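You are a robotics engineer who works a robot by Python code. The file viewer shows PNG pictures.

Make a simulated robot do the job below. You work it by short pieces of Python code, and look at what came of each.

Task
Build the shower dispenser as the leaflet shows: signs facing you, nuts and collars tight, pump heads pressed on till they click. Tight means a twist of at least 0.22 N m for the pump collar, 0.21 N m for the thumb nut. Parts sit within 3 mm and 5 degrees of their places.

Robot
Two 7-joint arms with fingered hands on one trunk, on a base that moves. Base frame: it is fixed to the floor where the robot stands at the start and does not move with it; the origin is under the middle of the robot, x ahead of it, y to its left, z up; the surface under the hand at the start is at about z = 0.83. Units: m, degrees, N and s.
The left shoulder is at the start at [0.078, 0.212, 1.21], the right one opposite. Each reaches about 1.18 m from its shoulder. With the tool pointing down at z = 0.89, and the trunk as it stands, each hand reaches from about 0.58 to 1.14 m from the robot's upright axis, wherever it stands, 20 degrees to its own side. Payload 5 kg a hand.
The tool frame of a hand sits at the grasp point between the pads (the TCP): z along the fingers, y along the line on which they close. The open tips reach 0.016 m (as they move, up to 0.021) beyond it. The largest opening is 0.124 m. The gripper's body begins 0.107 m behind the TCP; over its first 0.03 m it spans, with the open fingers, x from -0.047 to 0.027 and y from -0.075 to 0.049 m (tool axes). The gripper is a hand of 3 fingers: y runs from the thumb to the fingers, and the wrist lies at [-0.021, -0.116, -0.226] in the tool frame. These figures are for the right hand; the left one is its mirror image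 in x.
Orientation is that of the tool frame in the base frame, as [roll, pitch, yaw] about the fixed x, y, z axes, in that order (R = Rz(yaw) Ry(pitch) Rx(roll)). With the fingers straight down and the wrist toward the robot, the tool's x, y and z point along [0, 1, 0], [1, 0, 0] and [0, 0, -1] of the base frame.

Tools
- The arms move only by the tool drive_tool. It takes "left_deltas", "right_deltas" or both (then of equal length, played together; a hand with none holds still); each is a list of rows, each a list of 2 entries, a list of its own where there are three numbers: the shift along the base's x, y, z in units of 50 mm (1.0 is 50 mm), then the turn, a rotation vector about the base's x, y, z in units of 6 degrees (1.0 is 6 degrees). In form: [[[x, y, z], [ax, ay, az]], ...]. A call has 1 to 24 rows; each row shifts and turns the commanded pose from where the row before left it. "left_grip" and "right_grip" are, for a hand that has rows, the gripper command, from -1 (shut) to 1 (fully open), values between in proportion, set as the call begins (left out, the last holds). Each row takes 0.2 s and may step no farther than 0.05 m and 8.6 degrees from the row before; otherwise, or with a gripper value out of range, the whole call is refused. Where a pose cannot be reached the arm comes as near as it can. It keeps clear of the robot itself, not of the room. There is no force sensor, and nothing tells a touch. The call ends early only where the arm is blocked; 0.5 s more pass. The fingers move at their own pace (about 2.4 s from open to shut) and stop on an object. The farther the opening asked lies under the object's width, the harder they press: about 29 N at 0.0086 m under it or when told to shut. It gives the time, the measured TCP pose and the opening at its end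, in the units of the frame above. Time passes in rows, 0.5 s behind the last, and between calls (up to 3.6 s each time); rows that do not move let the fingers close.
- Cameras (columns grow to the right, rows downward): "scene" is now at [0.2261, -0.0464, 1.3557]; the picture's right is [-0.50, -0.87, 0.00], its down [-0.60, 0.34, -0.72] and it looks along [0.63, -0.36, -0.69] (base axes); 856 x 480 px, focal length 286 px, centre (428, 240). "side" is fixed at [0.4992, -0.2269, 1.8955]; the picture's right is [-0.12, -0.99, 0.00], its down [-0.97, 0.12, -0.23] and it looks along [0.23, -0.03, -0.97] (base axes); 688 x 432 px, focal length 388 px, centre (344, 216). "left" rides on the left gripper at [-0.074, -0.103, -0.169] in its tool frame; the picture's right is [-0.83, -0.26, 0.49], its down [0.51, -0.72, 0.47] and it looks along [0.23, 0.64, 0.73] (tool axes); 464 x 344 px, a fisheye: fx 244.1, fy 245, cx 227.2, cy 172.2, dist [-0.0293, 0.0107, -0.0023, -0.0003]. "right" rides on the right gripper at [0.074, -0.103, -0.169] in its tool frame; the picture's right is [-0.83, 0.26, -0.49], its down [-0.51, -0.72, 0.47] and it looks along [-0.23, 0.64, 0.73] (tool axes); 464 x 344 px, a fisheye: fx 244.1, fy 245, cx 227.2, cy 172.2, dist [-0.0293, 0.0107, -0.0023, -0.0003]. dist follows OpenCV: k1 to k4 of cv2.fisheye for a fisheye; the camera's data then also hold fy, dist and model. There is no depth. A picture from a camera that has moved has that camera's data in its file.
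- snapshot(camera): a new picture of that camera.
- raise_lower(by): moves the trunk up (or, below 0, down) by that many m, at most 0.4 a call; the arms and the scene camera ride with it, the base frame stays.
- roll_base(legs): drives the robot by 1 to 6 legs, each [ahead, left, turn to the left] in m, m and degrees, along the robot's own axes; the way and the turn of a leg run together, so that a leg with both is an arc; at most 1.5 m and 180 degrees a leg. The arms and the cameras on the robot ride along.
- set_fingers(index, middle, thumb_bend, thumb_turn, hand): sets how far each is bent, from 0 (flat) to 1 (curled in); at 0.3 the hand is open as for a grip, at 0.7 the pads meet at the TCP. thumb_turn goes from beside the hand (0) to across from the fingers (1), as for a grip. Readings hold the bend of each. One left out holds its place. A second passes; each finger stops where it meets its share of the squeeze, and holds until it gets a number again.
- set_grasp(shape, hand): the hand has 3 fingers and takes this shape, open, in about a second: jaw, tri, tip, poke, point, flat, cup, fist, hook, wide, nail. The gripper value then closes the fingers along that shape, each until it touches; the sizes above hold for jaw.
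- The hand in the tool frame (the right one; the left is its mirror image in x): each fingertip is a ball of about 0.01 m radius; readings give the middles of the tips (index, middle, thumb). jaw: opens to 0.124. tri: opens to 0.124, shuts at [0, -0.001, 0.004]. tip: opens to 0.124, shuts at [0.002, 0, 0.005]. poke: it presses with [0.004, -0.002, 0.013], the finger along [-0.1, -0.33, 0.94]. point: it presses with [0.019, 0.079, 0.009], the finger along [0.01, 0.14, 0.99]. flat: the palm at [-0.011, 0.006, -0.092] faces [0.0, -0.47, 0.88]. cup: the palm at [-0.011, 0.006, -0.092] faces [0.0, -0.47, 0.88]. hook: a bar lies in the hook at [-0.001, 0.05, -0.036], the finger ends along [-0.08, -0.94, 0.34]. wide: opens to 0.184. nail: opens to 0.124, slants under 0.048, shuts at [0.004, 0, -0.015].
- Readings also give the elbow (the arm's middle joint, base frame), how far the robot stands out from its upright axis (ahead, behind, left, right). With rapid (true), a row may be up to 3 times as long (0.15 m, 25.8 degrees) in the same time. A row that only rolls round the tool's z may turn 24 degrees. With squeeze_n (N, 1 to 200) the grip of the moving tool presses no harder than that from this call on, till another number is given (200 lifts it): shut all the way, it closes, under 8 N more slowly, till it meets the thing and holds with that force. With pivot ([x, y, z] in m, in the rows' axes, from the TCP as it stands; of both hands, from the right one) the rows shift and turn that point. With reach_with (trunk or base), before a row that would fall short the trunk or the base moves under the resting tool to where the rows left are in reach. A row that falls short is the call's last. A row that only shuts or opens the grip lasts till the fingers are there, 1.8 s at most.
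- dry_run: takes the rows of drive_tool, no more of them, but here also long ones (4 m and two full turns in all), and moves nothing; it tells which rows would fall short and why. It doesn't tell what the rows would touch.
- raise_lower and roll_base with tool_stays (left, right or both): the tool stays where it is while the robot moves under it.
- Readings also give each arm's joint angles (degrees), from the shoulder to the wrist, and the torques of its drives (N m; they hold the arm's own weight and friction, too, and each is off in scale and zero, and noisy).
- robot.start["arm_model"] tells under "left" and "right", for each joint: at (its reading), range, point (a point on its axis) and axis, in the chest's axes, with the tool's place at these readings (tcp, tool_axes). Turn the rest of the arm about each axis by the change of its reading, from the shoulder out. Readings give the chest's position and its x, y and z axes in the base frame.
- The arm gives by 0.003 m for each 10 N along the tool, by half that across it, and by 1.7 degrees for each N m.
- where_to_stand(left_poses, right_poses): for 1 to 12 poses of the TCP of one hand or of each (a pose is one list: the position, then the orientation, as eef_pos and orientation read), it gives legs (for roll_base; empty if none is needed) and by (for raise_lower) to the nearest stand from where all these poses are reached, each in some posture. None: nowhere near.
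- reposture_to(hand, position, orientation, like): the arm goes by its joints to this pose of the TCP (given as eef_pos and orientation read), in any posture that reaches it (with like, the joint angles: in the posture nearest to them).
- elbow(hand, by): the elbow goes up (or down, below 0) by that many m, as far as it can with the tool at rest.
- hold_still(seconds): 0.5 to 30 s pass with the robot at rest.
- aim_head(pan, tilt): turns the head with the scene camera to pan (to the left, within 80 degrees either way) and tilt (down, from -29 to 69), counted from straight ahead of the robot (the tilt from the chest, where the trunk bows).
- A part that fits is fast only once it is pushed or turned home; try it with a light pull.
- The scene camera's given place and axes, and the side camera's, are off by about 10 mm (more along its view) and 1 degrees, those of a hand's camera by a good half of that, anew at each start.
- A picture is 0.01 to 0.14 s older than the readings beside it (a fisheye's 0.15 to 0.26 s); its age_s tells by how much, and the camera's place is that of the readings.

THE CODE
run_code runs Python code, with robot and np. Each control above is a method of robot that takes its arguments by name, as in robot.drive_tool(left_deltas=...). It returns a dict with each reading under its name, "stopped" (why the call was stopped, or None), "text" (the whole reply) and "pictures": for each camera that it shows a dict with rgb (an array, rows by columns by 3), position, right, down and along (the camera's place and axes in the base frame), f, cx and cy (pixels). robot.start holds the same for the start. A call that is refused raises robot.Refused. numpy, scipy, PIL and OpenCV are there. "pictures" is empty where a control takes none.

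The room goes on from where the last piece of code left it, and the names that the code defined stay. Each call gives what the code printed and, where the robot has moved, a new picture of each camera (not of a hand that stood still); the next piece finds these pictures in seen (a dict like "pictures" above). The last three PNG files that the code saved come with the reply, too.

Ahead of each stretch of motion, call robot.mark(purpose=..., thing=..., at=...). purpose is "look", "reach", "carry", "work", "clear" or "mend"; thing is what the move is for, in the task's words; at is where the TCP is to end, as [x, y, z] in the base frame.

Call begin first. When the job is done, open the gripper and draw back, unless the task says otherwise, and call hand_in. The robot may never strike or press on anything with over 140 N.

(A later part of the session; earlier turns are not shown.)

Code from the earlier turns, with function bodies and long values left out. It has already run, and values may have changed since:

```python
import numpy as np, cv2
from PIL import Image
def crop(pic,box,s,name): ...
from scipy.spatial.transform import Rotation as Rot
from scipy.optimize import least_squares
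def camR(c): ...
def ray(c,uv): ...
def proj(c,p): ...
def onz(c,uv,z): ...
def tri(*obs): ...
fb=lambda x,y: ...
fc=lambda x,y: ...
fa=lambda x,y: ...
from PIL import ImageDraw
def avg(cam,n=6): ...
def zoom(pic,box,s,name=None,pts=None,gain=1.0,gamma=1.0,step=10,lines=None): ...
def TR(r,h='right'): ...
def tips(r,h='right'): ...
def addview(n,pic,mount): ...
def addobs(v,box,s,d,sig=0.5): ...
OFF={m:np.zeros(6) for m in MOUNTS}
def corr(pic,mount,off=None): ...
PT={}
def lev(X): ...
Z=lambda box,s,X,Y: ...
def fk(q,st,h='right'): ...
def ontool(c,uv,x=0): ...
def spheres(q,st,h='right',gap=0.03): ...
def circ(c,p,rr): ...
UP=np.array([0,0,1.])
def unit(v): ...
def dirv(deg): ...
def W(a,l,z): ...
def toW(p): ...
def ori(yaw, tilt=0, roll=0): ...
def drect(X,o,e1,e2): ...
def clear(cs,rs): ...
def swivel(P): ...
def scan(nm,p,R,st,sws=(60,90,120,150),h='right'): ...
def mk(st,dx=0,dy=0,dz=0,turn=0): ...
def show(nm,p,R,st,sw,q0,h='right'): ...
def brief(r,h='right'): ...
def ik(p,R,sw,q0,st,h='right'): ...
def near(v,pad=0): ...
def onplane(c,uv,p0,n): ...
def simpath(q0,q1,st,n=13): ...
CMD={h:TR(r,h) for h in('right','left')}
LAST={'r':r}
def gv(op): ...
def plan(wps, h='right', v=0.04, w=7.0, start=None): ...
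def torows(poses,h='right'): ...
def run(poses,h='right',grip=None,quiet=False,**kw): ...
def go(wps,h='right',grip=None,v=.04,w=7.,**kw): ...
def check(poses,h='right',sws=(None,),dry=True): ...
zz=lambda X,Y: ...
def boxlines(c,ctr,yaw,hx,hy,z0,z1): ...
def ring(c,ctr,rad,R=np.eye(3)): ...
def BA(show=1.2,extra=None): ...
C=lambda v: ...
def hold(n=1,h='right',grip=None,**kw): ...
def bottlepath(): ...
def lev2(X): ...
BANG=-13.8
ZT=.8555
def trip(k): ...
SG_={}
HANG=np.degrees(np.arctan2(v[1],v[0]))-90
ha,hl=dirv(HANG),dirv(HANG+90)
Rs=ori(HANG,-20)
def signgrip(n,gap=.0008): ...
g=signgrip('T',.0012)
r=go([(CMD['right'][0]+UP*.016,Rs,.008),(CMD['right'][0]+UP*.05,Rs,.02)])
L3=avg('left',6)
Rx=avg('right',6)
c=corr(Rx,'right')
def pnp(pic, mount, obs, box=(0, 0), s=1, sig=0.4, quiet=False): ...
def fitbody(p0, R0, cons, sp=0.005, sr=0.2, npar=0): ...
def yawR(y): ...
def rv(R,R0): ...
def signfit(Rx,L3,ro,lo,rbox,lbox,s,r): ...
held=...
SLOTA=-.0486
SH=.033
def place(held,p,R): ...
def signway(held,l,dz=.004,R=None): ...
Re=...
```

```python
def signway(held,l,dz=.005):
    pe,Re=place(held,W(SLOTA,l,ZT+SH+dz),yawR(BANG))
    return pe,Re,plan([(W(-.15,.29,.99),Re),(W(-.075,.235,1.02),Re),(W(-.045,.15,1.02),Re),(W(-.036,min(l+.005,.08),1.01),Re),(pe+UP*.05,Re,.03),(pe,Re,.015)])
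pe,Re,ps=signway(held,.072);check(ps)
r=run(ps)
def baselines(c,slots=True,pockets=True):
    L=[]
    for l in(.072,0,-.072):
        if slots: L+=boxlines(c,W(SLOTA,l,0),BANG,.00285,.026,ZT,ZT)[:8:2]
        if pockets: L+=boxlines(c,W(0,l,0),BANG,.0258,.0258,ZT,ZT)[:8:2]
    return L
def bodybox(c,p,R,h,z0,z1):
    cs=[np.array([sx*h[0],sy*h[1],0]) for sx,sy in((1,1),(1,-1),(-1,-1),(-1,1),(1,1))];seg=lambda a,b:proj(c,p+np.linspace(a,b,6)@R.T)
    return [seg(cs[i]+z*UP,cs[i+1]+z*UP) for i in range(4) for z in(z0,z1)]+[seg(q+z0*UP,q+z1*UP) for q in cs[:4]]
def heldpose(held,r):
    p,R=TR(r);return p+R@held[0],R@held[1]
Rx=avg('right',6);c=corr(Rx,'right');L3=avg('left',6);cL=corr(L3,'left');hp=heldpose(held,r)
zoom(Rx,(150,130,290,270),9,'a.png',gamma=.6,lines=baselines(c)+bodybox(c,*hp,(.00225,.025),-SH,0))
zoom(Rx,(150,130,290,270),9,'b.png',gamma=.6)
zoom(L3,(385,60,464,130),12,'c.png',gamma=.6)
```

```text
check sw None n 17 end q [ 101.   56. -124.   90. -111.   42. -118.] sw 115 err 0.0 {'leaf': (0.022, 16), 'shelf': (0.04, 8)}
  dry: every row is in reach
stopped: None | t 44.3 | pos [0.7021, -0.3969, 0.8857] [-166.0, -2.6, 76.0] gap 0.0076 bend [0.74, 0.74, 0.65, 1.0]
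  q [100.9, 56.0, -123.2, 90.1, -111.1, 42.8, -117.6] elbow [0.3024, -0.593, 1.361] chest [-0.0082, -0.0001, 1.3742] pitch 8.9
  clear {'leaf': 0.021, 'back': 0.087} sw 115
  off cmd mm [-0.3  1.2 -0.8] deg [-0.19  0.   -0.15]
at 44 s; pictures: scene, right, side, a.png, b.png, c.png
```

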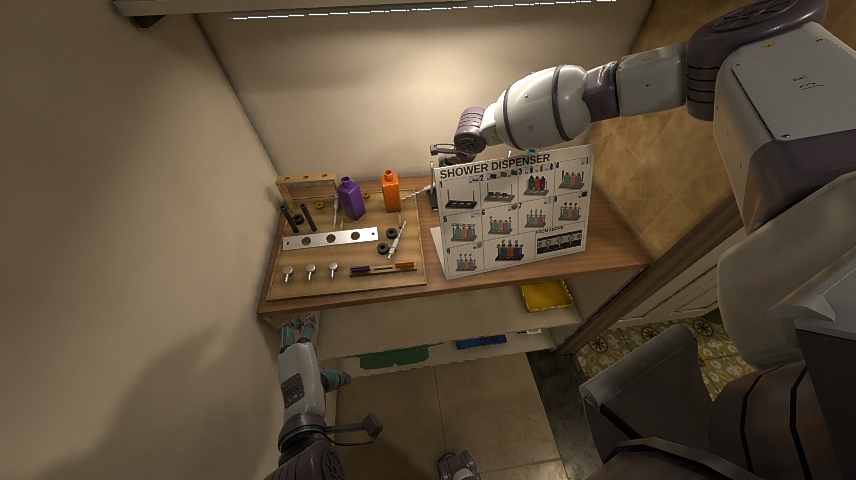

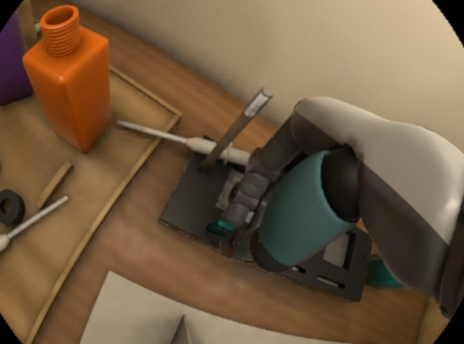

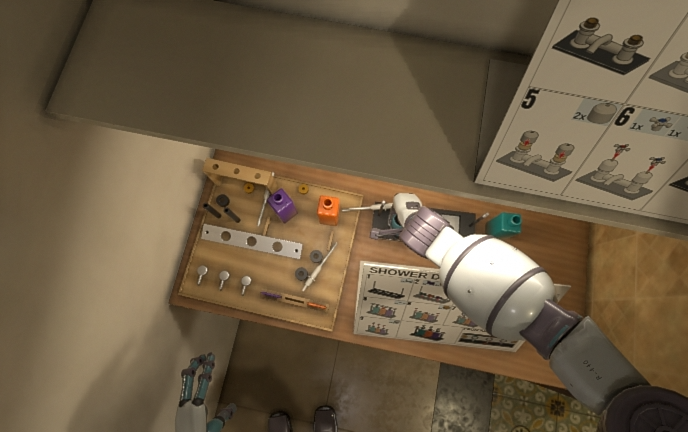

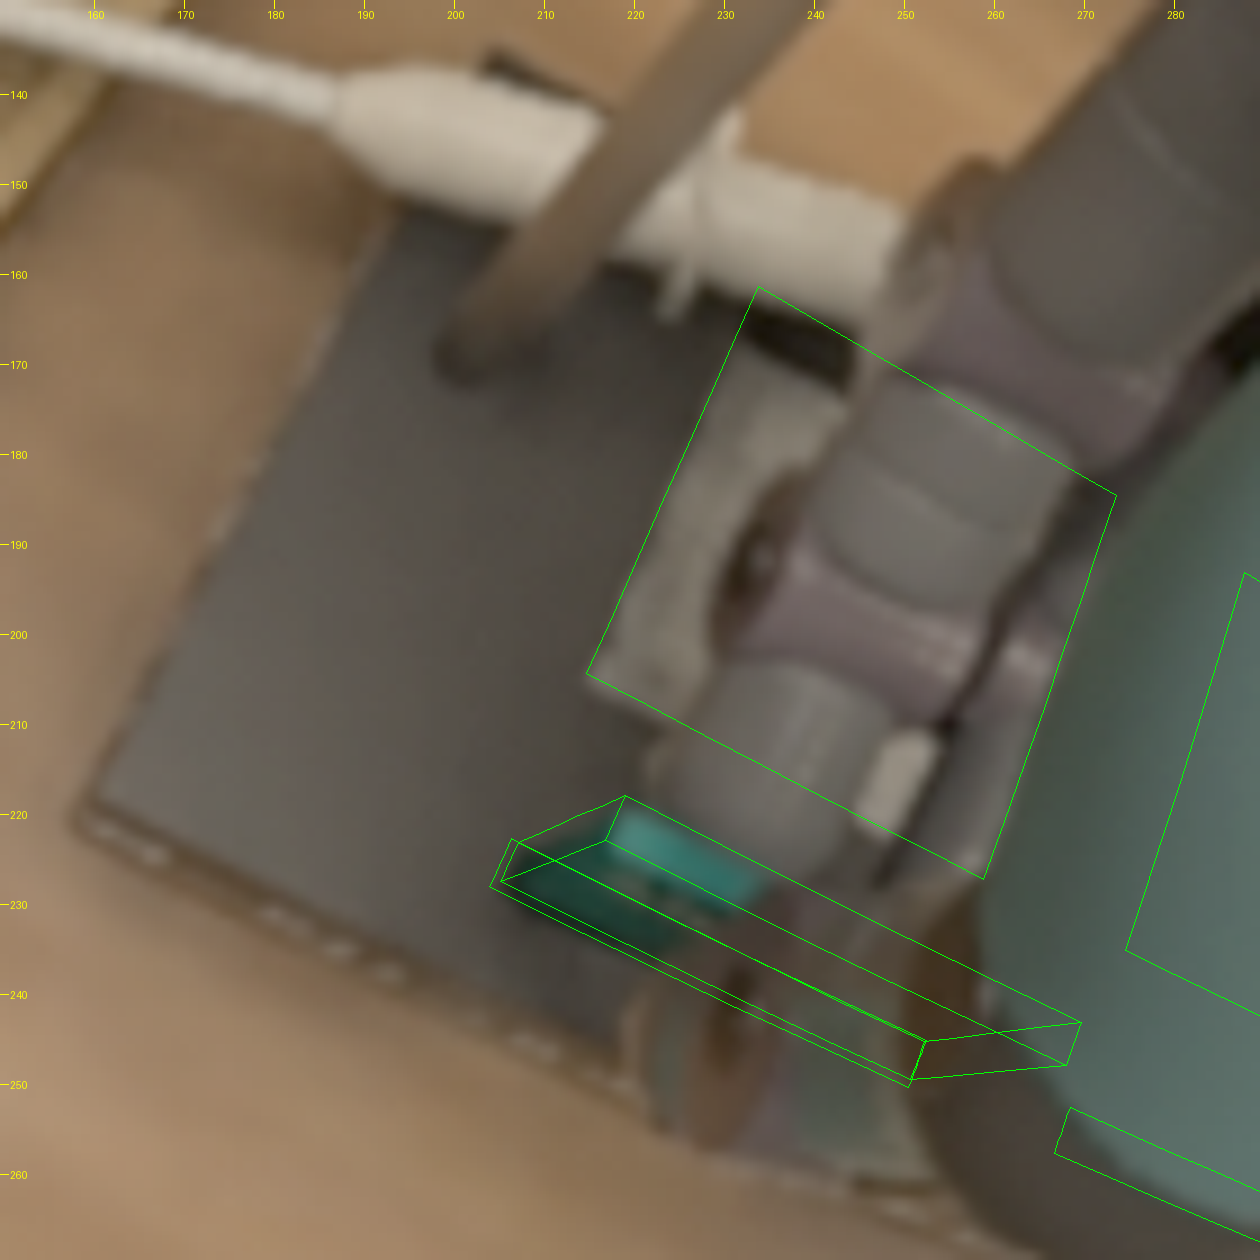

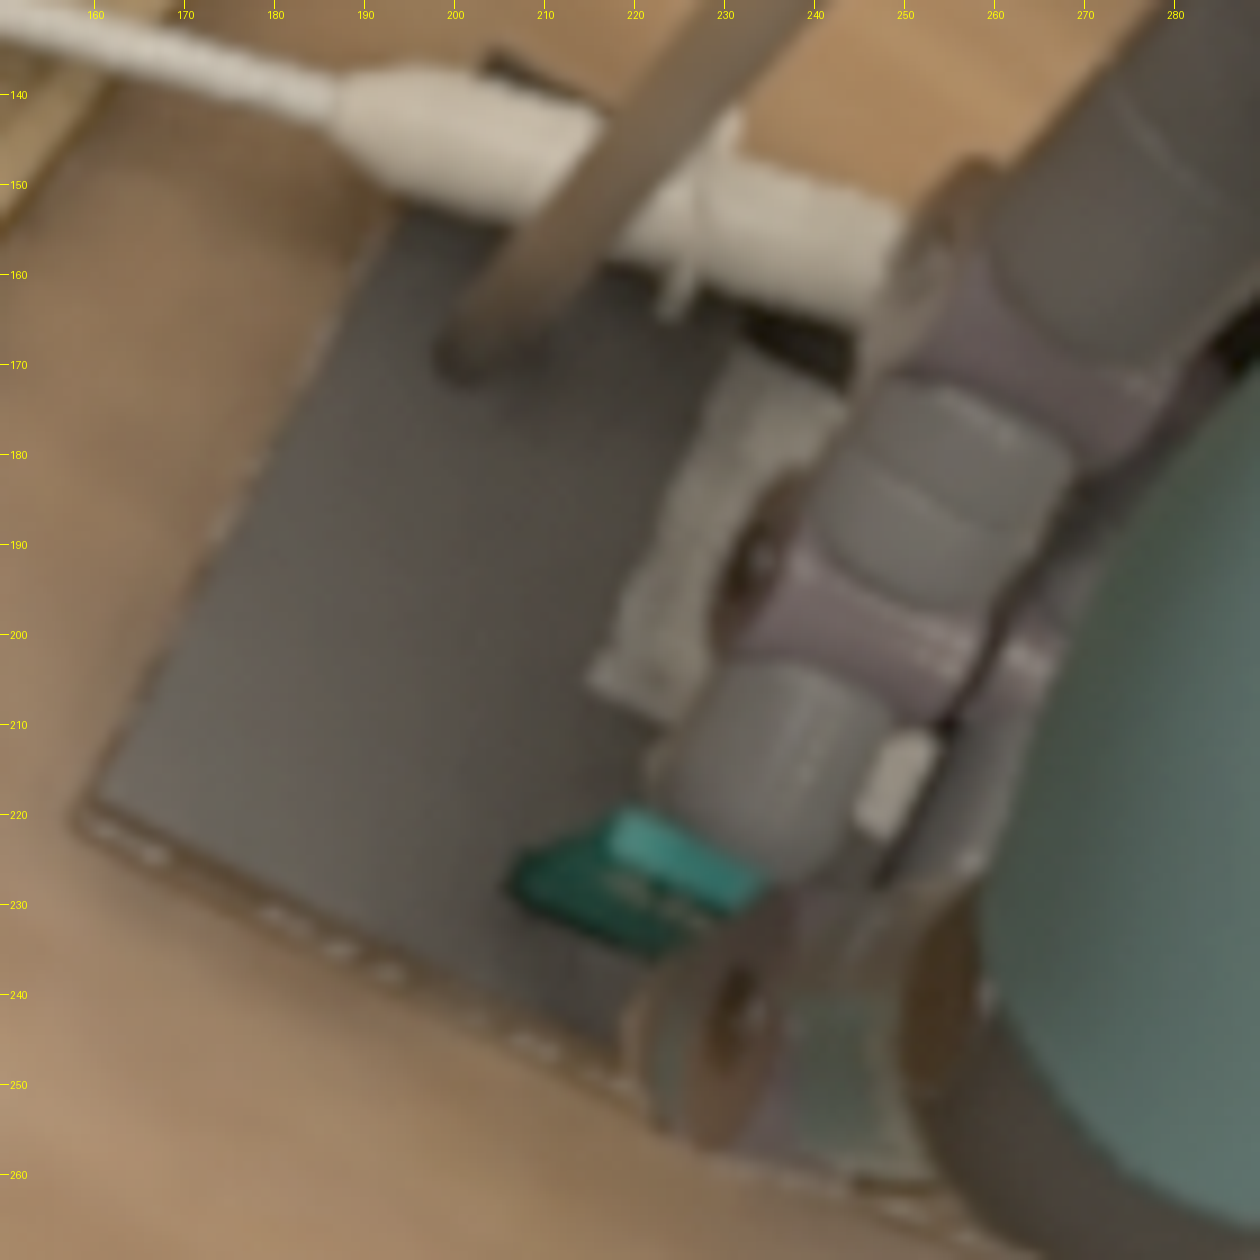

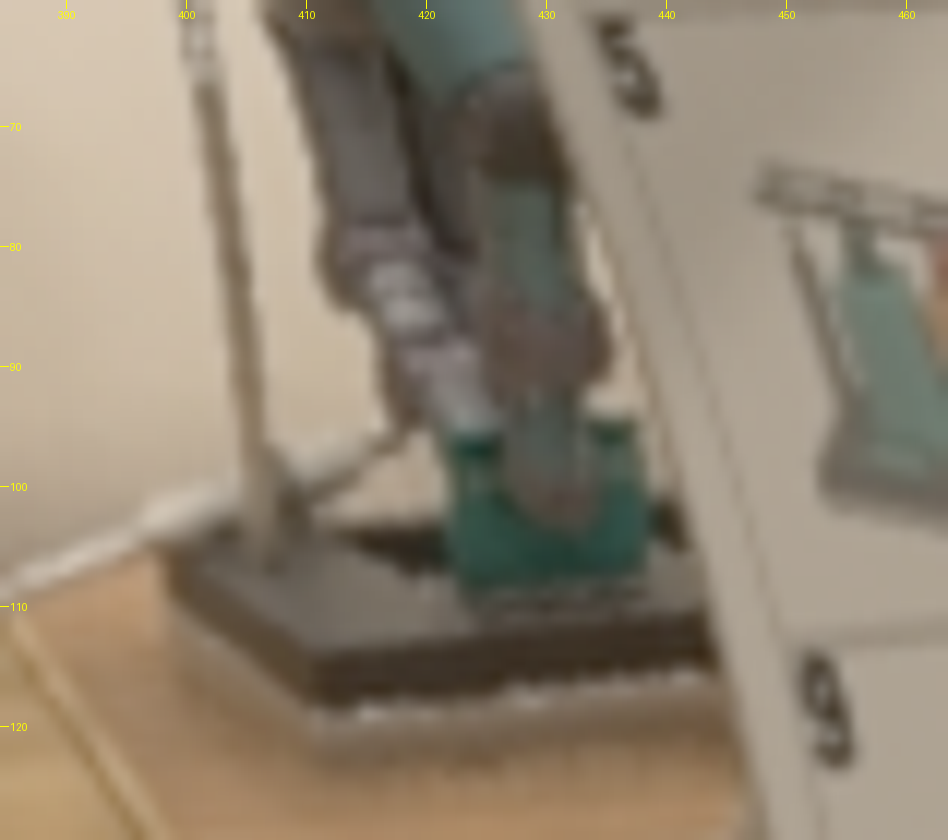

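```python
zz=lambda X,Y:Z((150,130),9,X,Y)
for k,xy in {'p1 FL':(583,684),'p1 front edge':(660,722),'p1 left edge':(668,488),'base FL':(88,797),'front edge':(500,1010),'left edge':(232,540),'stud foot':(468,351)}.items(): print(k,toW(onz(c,zz(*xy),ZT)))
zb=(hp[0]-hp[1][:,2]*SH)[2];print('bottom z',zb)
for k,xy in {'BFL':(508,890),'BF edge':(650,962),'BBL':(522,852)}.items(): print(k,toW(onz(c,zz(*xy),zb)))
for k,xy in {'TBL':(626,806),'TFL':(607,846),'TF':(725,912),'TB':(762,877)}.items(): print(k,toW(onz(c,zz(*xy),hp[0][2])))
print(toW(hp[0]),rv(hp[1],yawR(BANG)))
zoom(L3,(385,60,464,130),12,'c.png',gamma=.6,lines=baselines(cL)+bodybox(cL,*hp,(.00225,.025),-SH,0))
zoom(Rx,(270,220,400,320),9,'a.png',gamma=.6,lines=baselines(c))
```

```text
p1 FL [-0.027   0.0977  0.8555]
p1 front edge [-0.0268  0.0883  0.8555]
p1 left edge [-0.0022  0.0979  0.8555]
base FL [-0.0625  0.1389  0.8555]
front edge [-0.0627  0.0918  0.8555]
left edge [-0.0315  0.1378  0.8555]
stud foot [0.0005 0.1246 0.8555]
bottom z 0.8596645732462374
BFL [-0.0518  0.097   0.8597]
BF edge [-0.052   0.0803  0.8597]
BBL [-0.0476  0.0973  0.8597]
TBL [-0.0477  0.0977  0.8927]
TFL [-0.0518  0.0979  0.8927]
TF [-0.0523  0.0856  0.8927]
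TB [-0.0479  0.0836  0.8927]
[-0.0492  0.0732  0.8927] [-0.2 -0.  -0.1]
at 44 s; pictures: c.png, a.png
```

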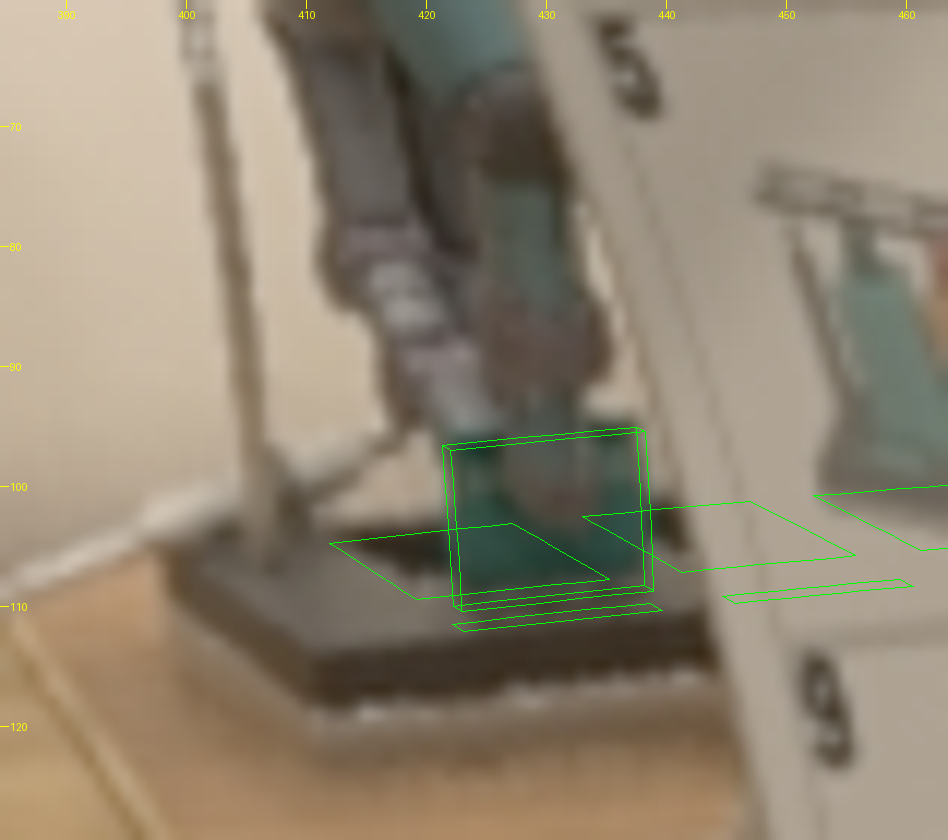

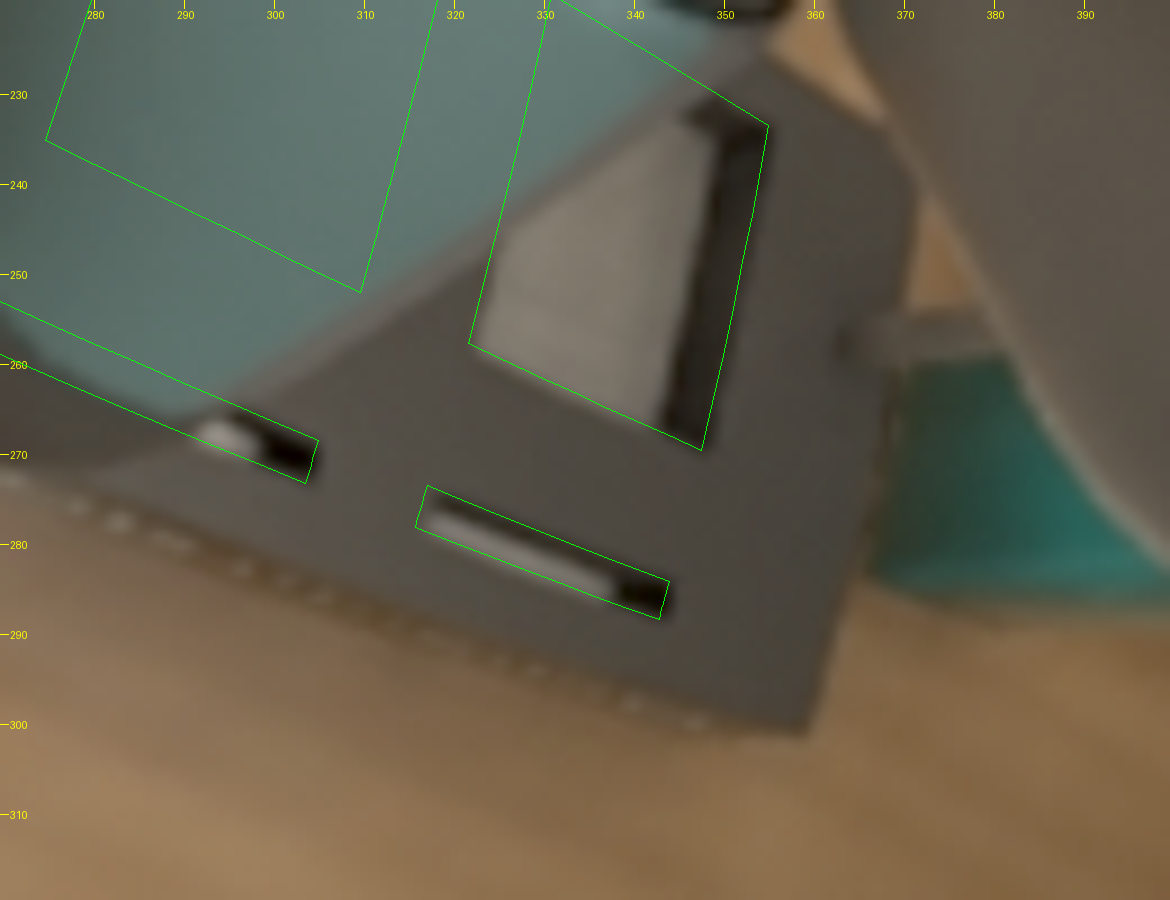

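```python
wa,wl=dirv(BANG),dirv(BANG+90)
def nudge(d=(0,0,0),rot=(0,0,0),about=None,h='right'):
    # shift (a,l,z in m) and turn (about a,l,z in deg) of the commanded pose
    p,R=CMD[h];B=yawR(BANG);Q=Rot.from_rotvec(B@np.radians(rot)).as_matrix();o=p if about is None else about
    return o+Q@(p-o)+B@np.array(d),Q@R
Rx0=Rx
p,R=nudge((.0002,0,-.0085),(0,0,.5),hp[0]);r=go([(p,R,.004)]);print(r['right_fingertips'])
def look(box=(170,170,290,270),s=9,lines=None,name='a.png',gamma=.6,n=5):
    global Rx,c
    Rx=avg('right',n);c=corr(Rx,'right');zoom(Rx,box,s,name,gamma=gamma,lines=lines(c) if lines else None)
look();L3=avg('left',6);zoom(L3,(400,75,464,125),12,'c.png',gamma=.6)
```

```text
stopped: None | t 45.6 | pos [0.701, -0.3981, 0.8781] [-166.0, -2.6, 76.4] gap 0.0048 bend [0.74, 0.74, 0.66, 1.0]
  q [100.1, 55.7, -123.2, 89.6, -111.4, 42.1, -117.9] elbow [0.3029, -0.5887, 1.3569] chest [-0.0082, -0.0001, 1.3742] pitch 8.9
  clear {'leaf': 0.017, 'back': 0.088, 'top': 0.095} sw 115
  off cmd mm [-1.6 -0.   0.1] deg [-0.19  0.   -0.25]
[[0.0076, -0.0007, -0.0025], [-0.0153, -0.0003, -0.004], [-0.0002, -0.0184, 0.0042]]
at 46 s; pictures: scene, right, side, a.png, c.png
```

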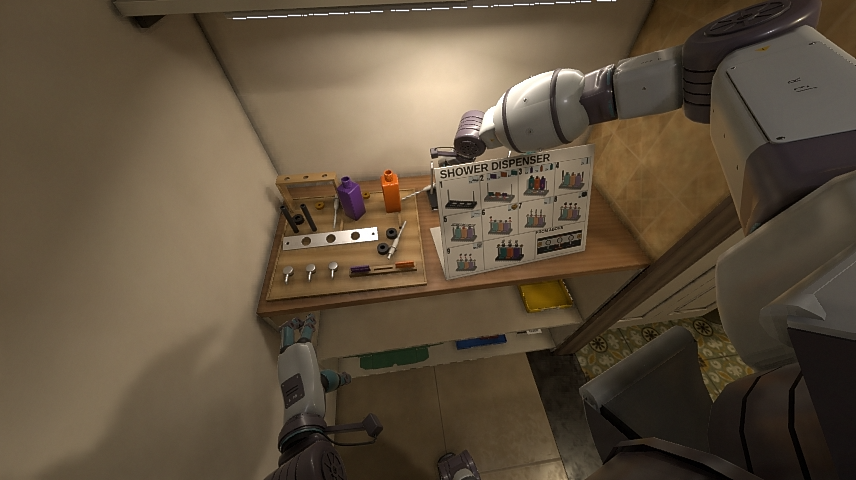

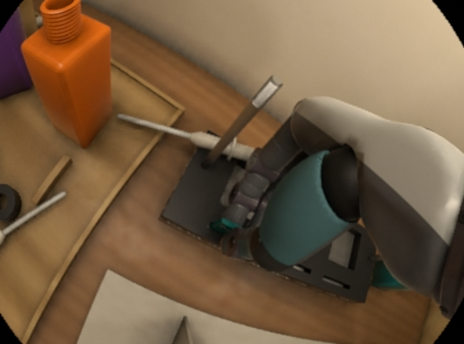

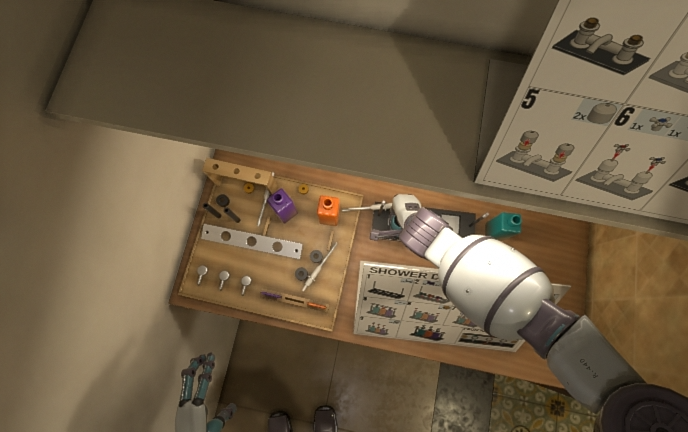

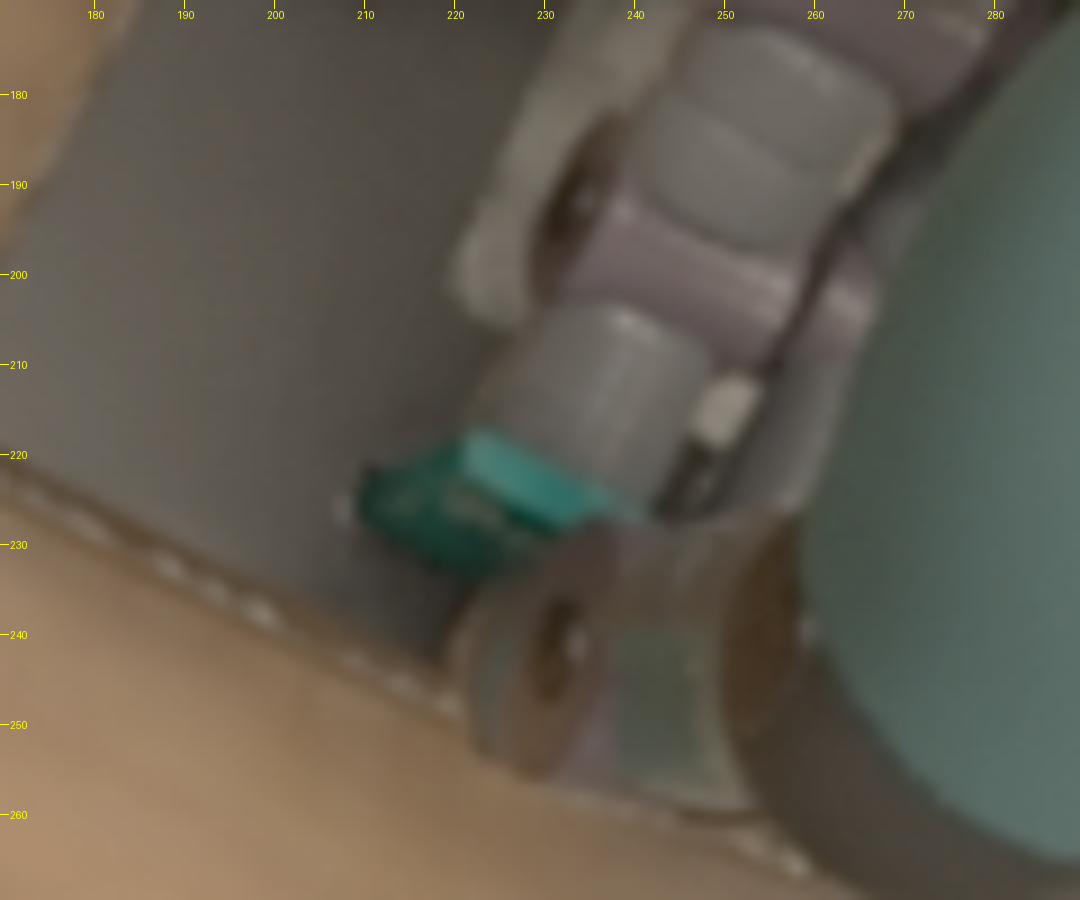

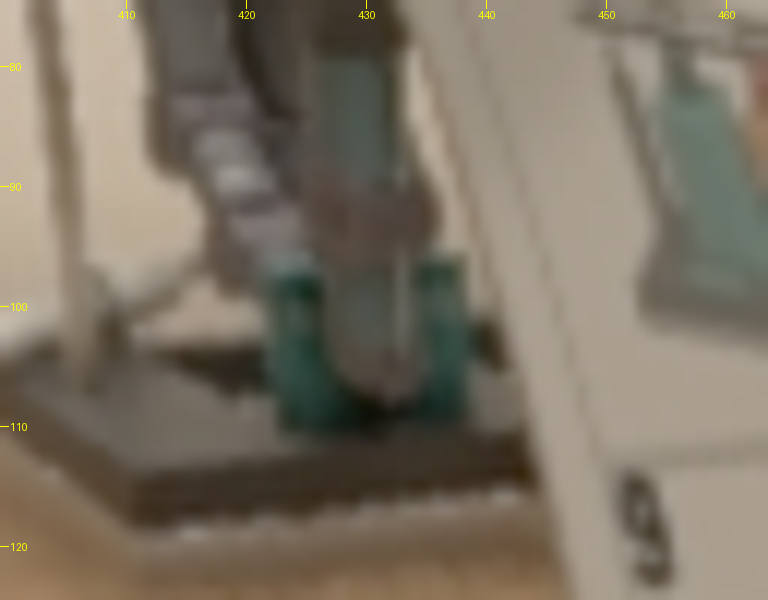

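```python
def meas(box,s,items):
    for k,(X,Y,z) in items.items(): print(k,(toW(onz(c,Z(box,s,X,Y),z))*1000).round(1))
b=(170,170)
meas(b,9,{'p1 FL':(447,284,ZT),'front edge':(250,578,ZT),'white spot':(341,508,ZT),'dark corner':(367,468,ZT),'sign BFL':(358,512,ZT),'sign BBL':(378,474,ZT),'sign BF':(470,577,ZT),'TBL':(484,427,ZT+SH),'TFL':(463,466,ZT+SH),'TF':(565,521,ZT+SH),'TB':(610,492,ZT+SH)})
zoom(Rx,(195,205,245,245),22,'a.png',gamma=.5,gain=1.6,lines=baselines(c),step=5)
zoom(Rx,(270,220,400,320),8,'b.png',gamma=.6,lines=baselines(c))
```

```text
p1 FL [-23.2  96.9 855.5]
front edge [-60.4 102.8 855.5]
white spot [-49.7  97.4 855.5]
dark corner [-44.7  96.6 855.5]
sign BFL [-49.3  95.6 855.5]
sign BBL [-44.8  95.3 855.5]
sign BF [-50.   82.2 855.5]
TBL [-45.3  96.1 888.5]
TFL [-49.3  96.4 888.5]
TF [-49.5  85.9 888.5]
TB [-45.2  83.1 888.5]
at 46 s; pictures: a.png, b.png
```

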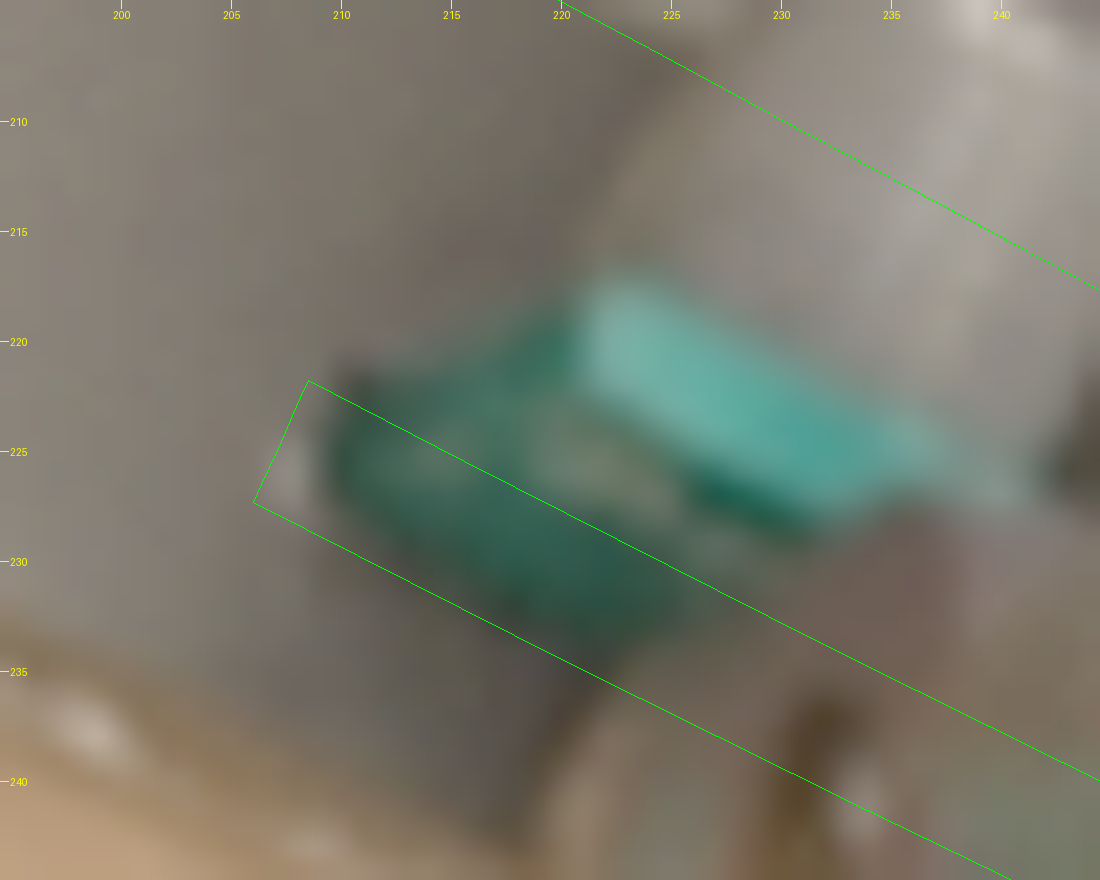

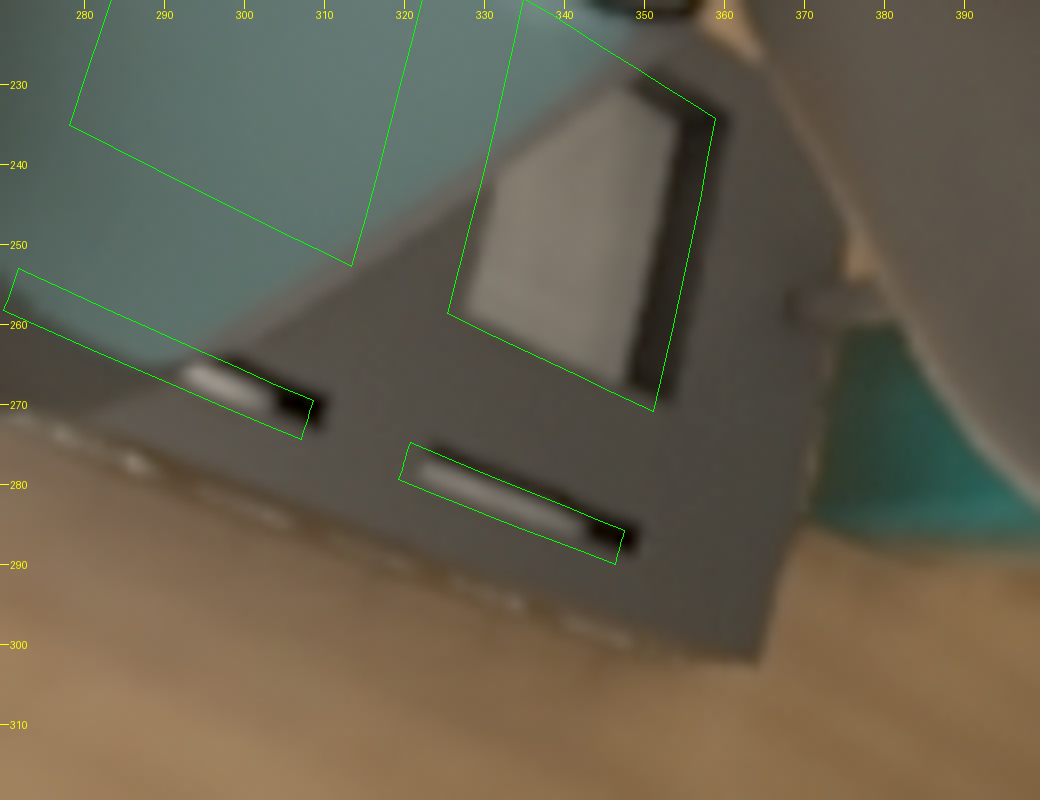

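```python
robot.mark(purpose="mend",thing="teal sign",at=(CMD['right'][0]-UP*.007).tolist())
piv=W(-.047,.0955,ZT)+CMD['right'][0]-TR(r)[0]
p1,R1_=nudge((0,0,.003));p2,R2_=nudge((0,.0003,.002),(-6,0,0),piv);p3,R3_=nudge((0,.0003,-.003),(-6,0,0),piv)
r=go([(p1,R1_,.004),(p2,R2_,.006,3),(p3,R3_,.0025)]);print(r['right_fingertips'])
look((185,190,265,260),14,gamma=.55);L3=avg('left',6);zoom(L3,(400,75,464,125),12,'c.png',gamma=.6)
```

```text
stopped: None | t 47.4 | pos [0.7031, -0.3943, 0.8784] [-165.9, 3.3, 76.5] gap 0.004 bend [0.74, 0.74, 0.66, 1.0]
  q [99.4, 53.7, -122.0, 89.8, -115.6, 48.5, -115.4] elbow [0.3235, -0.5764, 1.3585] chest [-0.0084, 0.0, 1.3743] pitch 8.8
  clear {'leaf': 0.018, 'back': 0.089, 'top': 0.095} sw 114
  off cmd mm [-0.1  1.1  1.5] deg [-0.08  0.03 -0.15]
[[0.0076, -0.0007, -0.0025], [-0.0153, -0.0016, -0.0031], [-0.001, -0.0168, 0.0025]]
at 47 s; pictures: scene, right, side, a.png, c.png
```

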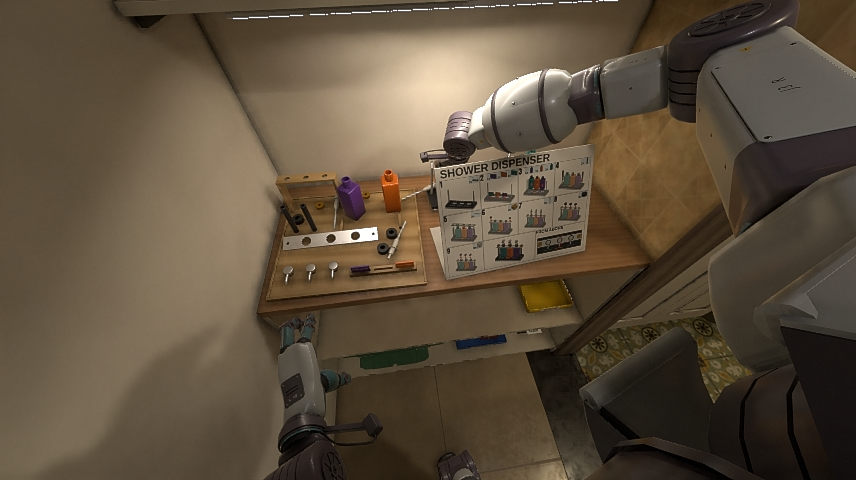

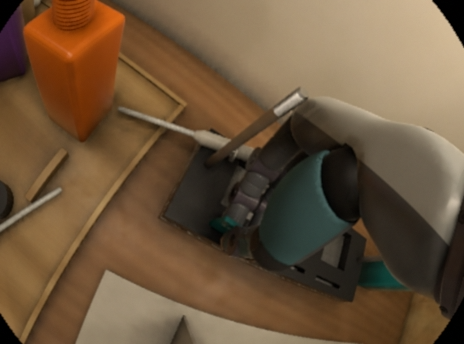

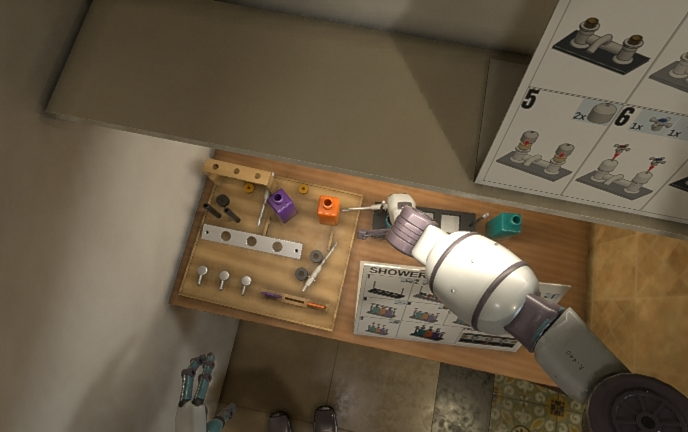

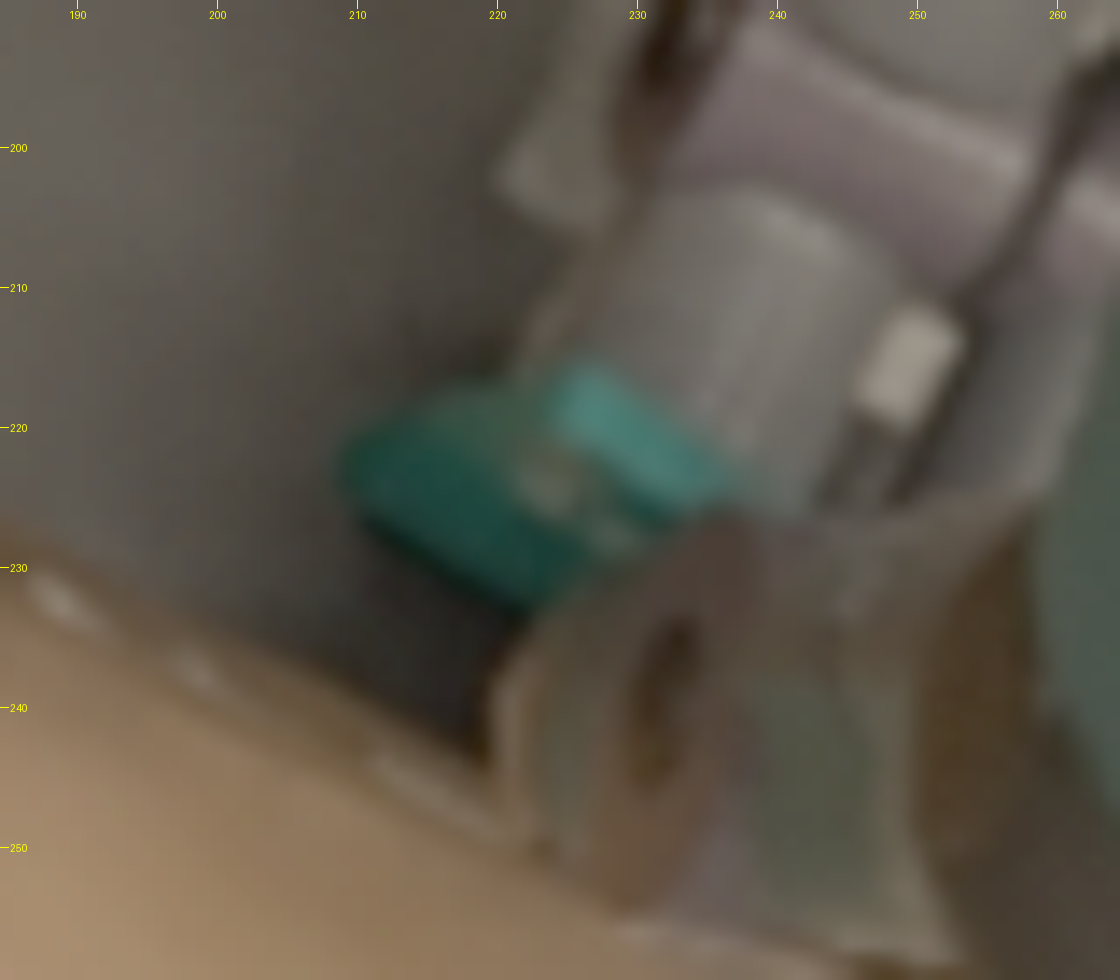

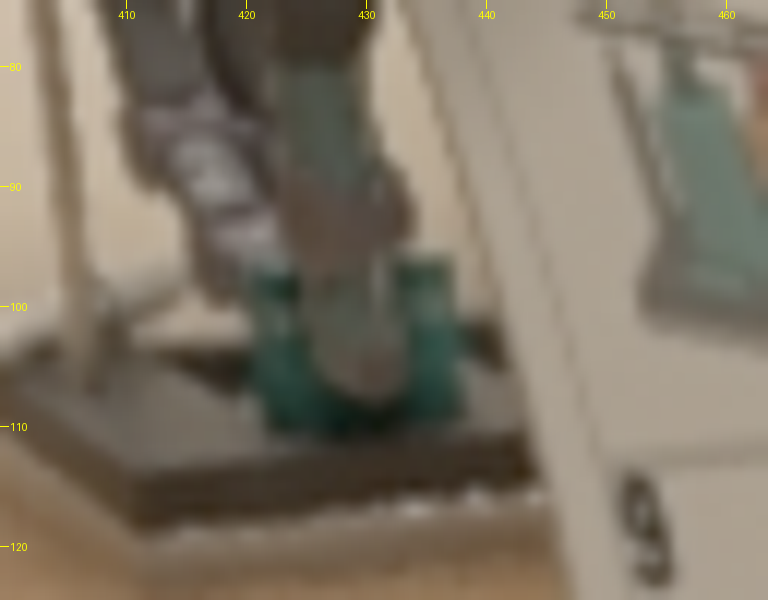

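```python
def rect(c,z,l0,l1,a0,a1,res=.00015,name=None,gamma=.55,gain=1.,lines=(),tick=.005,frame=None):
    # top view on the plane z; left of the picture is +l, up is +a
    Wf=frame or W
    ls=np.arange(l1,l0,-res);as_=np.arange(a1,a0,-res);A,Lm=np.meshgrid(as_,ls,indexing='ij')
    o=Wf(0,0,z);P=o+A[...,None]*(Wf(1,0,z)-o)+Lm[...,None]*(Wf(0,1,z)-o);uv=proj(c,P).astype(np.float32)
    im=cv2.remap(c['rgb'],uv[...,0],uv[...,1],cv2.INTER_CUBIC);im=Image.fromarray(np.clip(255*(im/255.*gain)**gamma,0,255).astype(np.uint8));d=ImageDraw.Draw(im)
    T=lambda a,l:((l1-l)/res,(a1-a)/res)
    for l in np.arange(np.ceil(l0/tick)*tick,l1,tick): X=T(0,l)[0];d.line([X,0,X,7],fill=(255,255,0));d.text((X-7,8),'%.0f'%(l*1000),fill=(255,255,0))
    for a in np.arange(np.ceil(a0/tick)*tick,a1,tick): Y=T(a,0)[1];d.line([0,Y,7,Y],fill=(255,255,0));d.text((9,Y-5),'%.0f'%(a*1000),fill=(255,255,0))
    for Ln in lines: d.line([T(*p) for p in Ln],fill=(0,255,0))
    if name: im.save(name)
    return im
def rc(a,l,ha,hl): return [(a+ha,l+hl),(a+ha,l-hl),(a-ha,l-hl),(a-ha,l+hl),(a+ha,l+hl)]
BL2=[rc(SLOTA,l,.00285,.026) for l in(.072,0,-.072)]+[rc(0,l,.0258,.0258) for l in(.072,0,-.072)]+[rc(-.0125,0,.0487,.139)]
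def bil(c,uv):
    g=c['rgb'].astype(np.float32).mean(2);uv=np.asarray(uv,np.float32);return cv2.remap(g,uv[...,0].reshape(1,-1),uv[...,1].reshape(1,-1),cv2.INTER_CUBIC).reshape(uv.shape[:-1])
rect(c,ZT,-.145,.145,-.075,0.0,.0002,'a.png',lines=BL2,tick=.01)
rect(c,ZT,.06,.125,-.07,-.015,.00007,'b.png',gain=1.5)
rect(corr(Rx0,'right'),ZT,-.145,.145,-.075,0.0,.0002,'c.png',lines=BL2,tick=.01)
```

```text
at 47 s; pictures: a.png, b.png, c.png
```

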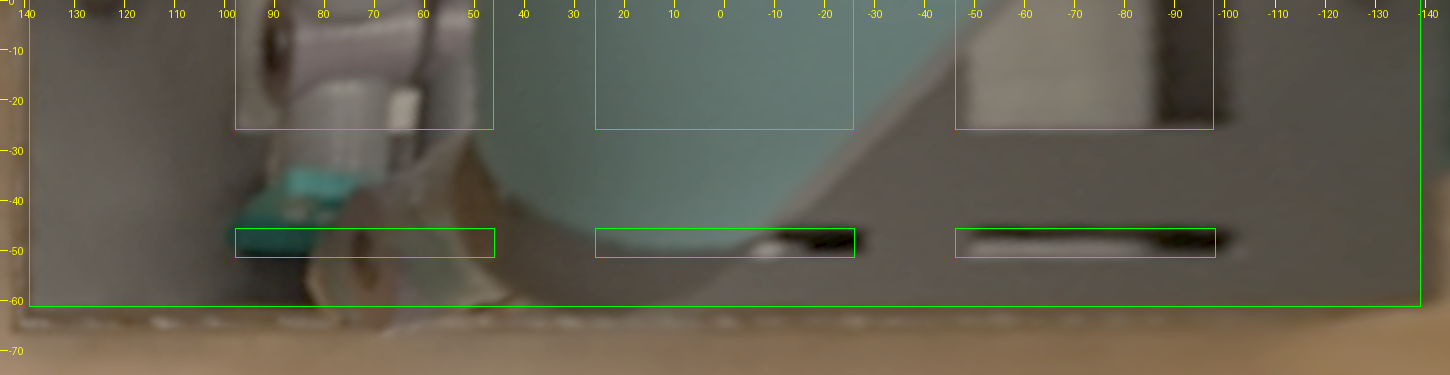

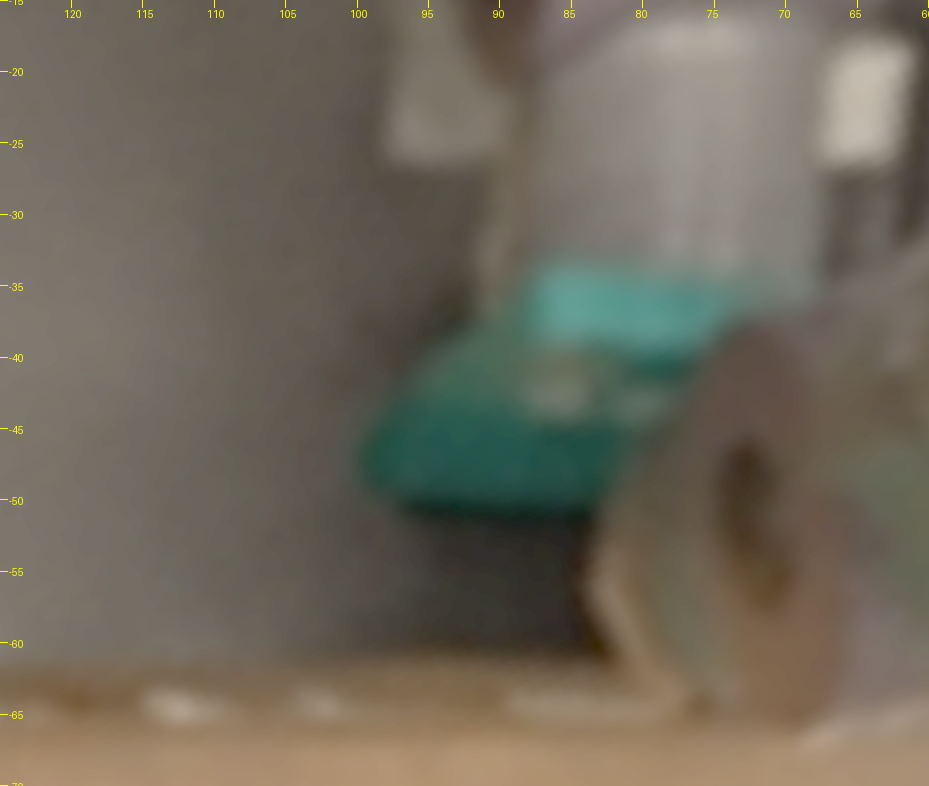

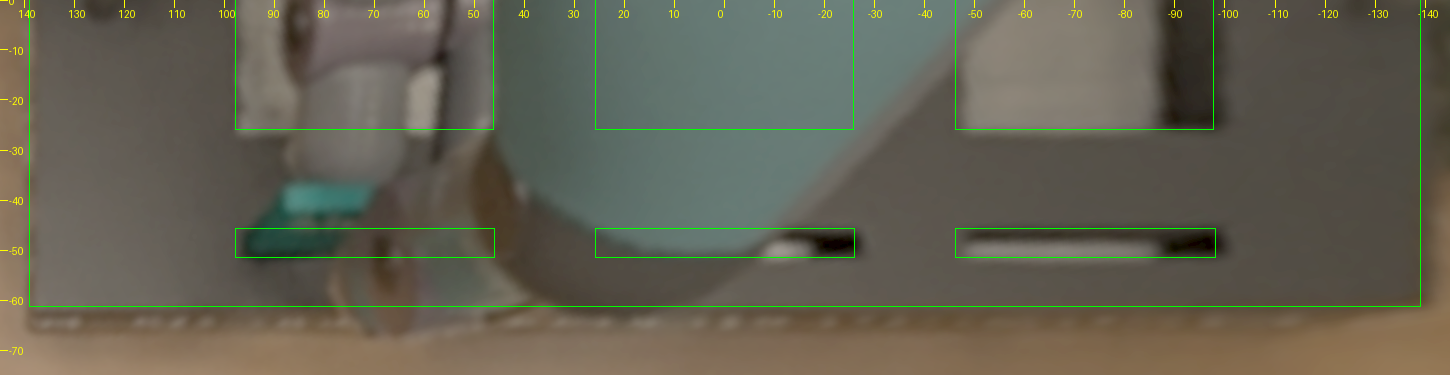

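```python
import matplotlib; matplotlib.use('Agg'); import matplotlib.pyplot as plt
fig,ax=plt.subplots(2,2,figsize=(15,10));A=np.arange(-.068,-.018,.0002)
def prof(c,ls,z=ZT,A=A,ch=None):
    P=np.array([[W(a,l,z) for l in ls] for a in A]);cc=c if ch is None else dict(c,rgb=c['rgb'][...,ch:ch+1]);return bil(cc,proj(c,P)).mean(1)
for nm,cc,ls in(('R4 s1',C('R4'),np.arange(.06,.09,.002)),('R4 s2',C('R4'),np.arange(-.015,.015,.002)),('R3 s3',C('R3'),np.arange(-.085,-.06,.002)),('now s3',c,np.arange(-.08,-.06,.002)),('first s3',corr(Rx0,'right'),np.arange(-.08,-.06,.002))): ax[0,0].plot(A*1000,prof(cc,ls),label=nm)
Ls=np.arange(-.11,.11,.0002)
for nm,cc in(('R4',C('R4')),('R3',C('R3'))):
    ax[0,1].plot(Ls*1000,bil(cc,proj(cc,np.array([[W(a,l,ZT) for a in(-.05,-.049,-.048)] for l in Ls]))).mean(1),label=nm+' slots')
    ax[0,1].plot(Ls*1000,bil(cc,proj(cc,np.array([[W(a,l,ZT) for a in(-.015,-.005,.005)] for l in Ls]))).mean(1),label=nm+' pockets')
for ch in(0,1): ax[1,0].plot(A*1000,prof(c,np.arange(.085,.094,.001),ch=ch),label='now ch%d'%ch);ax[1,0].plot(A*1000,prof(corr(Rx0,'right'),np.arange(.084,.091,.001),ch=ch),label='first ch%d'%ch)
c5=C('R5');AA=np.arange(-.012,.012,.0002)
for n in 'PT':
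  for ch in(0,1,2): ax[1,1].plot(AA*1000,bil(dict(c5,rgb=c5['rgb'][...,ch:ch+1]),proj(c5,np.array([[np.r_[SG_[n][:2],.8733]+ha*a+hl*l for l in np.arange(-.012,.012,.002)] for a in AA]))).mean(1),label=n+str(ch))
for x in ax.ravel(): x.legend();x.minorticks_on();x.grid(which='both',alpha=.4)
plt.tight_layout();plt.savefig('a.png',dpi=100)
```

```text
Traceback (most recent call last):
  File "code38", line 2, in <module>
    import matplotlib; matplotlib.use('Agg'); import matplotlib.pyplot as plt
    ^^^^^^^^^^^^^^^^^
ModuleNotFoundError: No module named 'matplotlib'
at 47 s; pictures: none, as the robot has not moved
```

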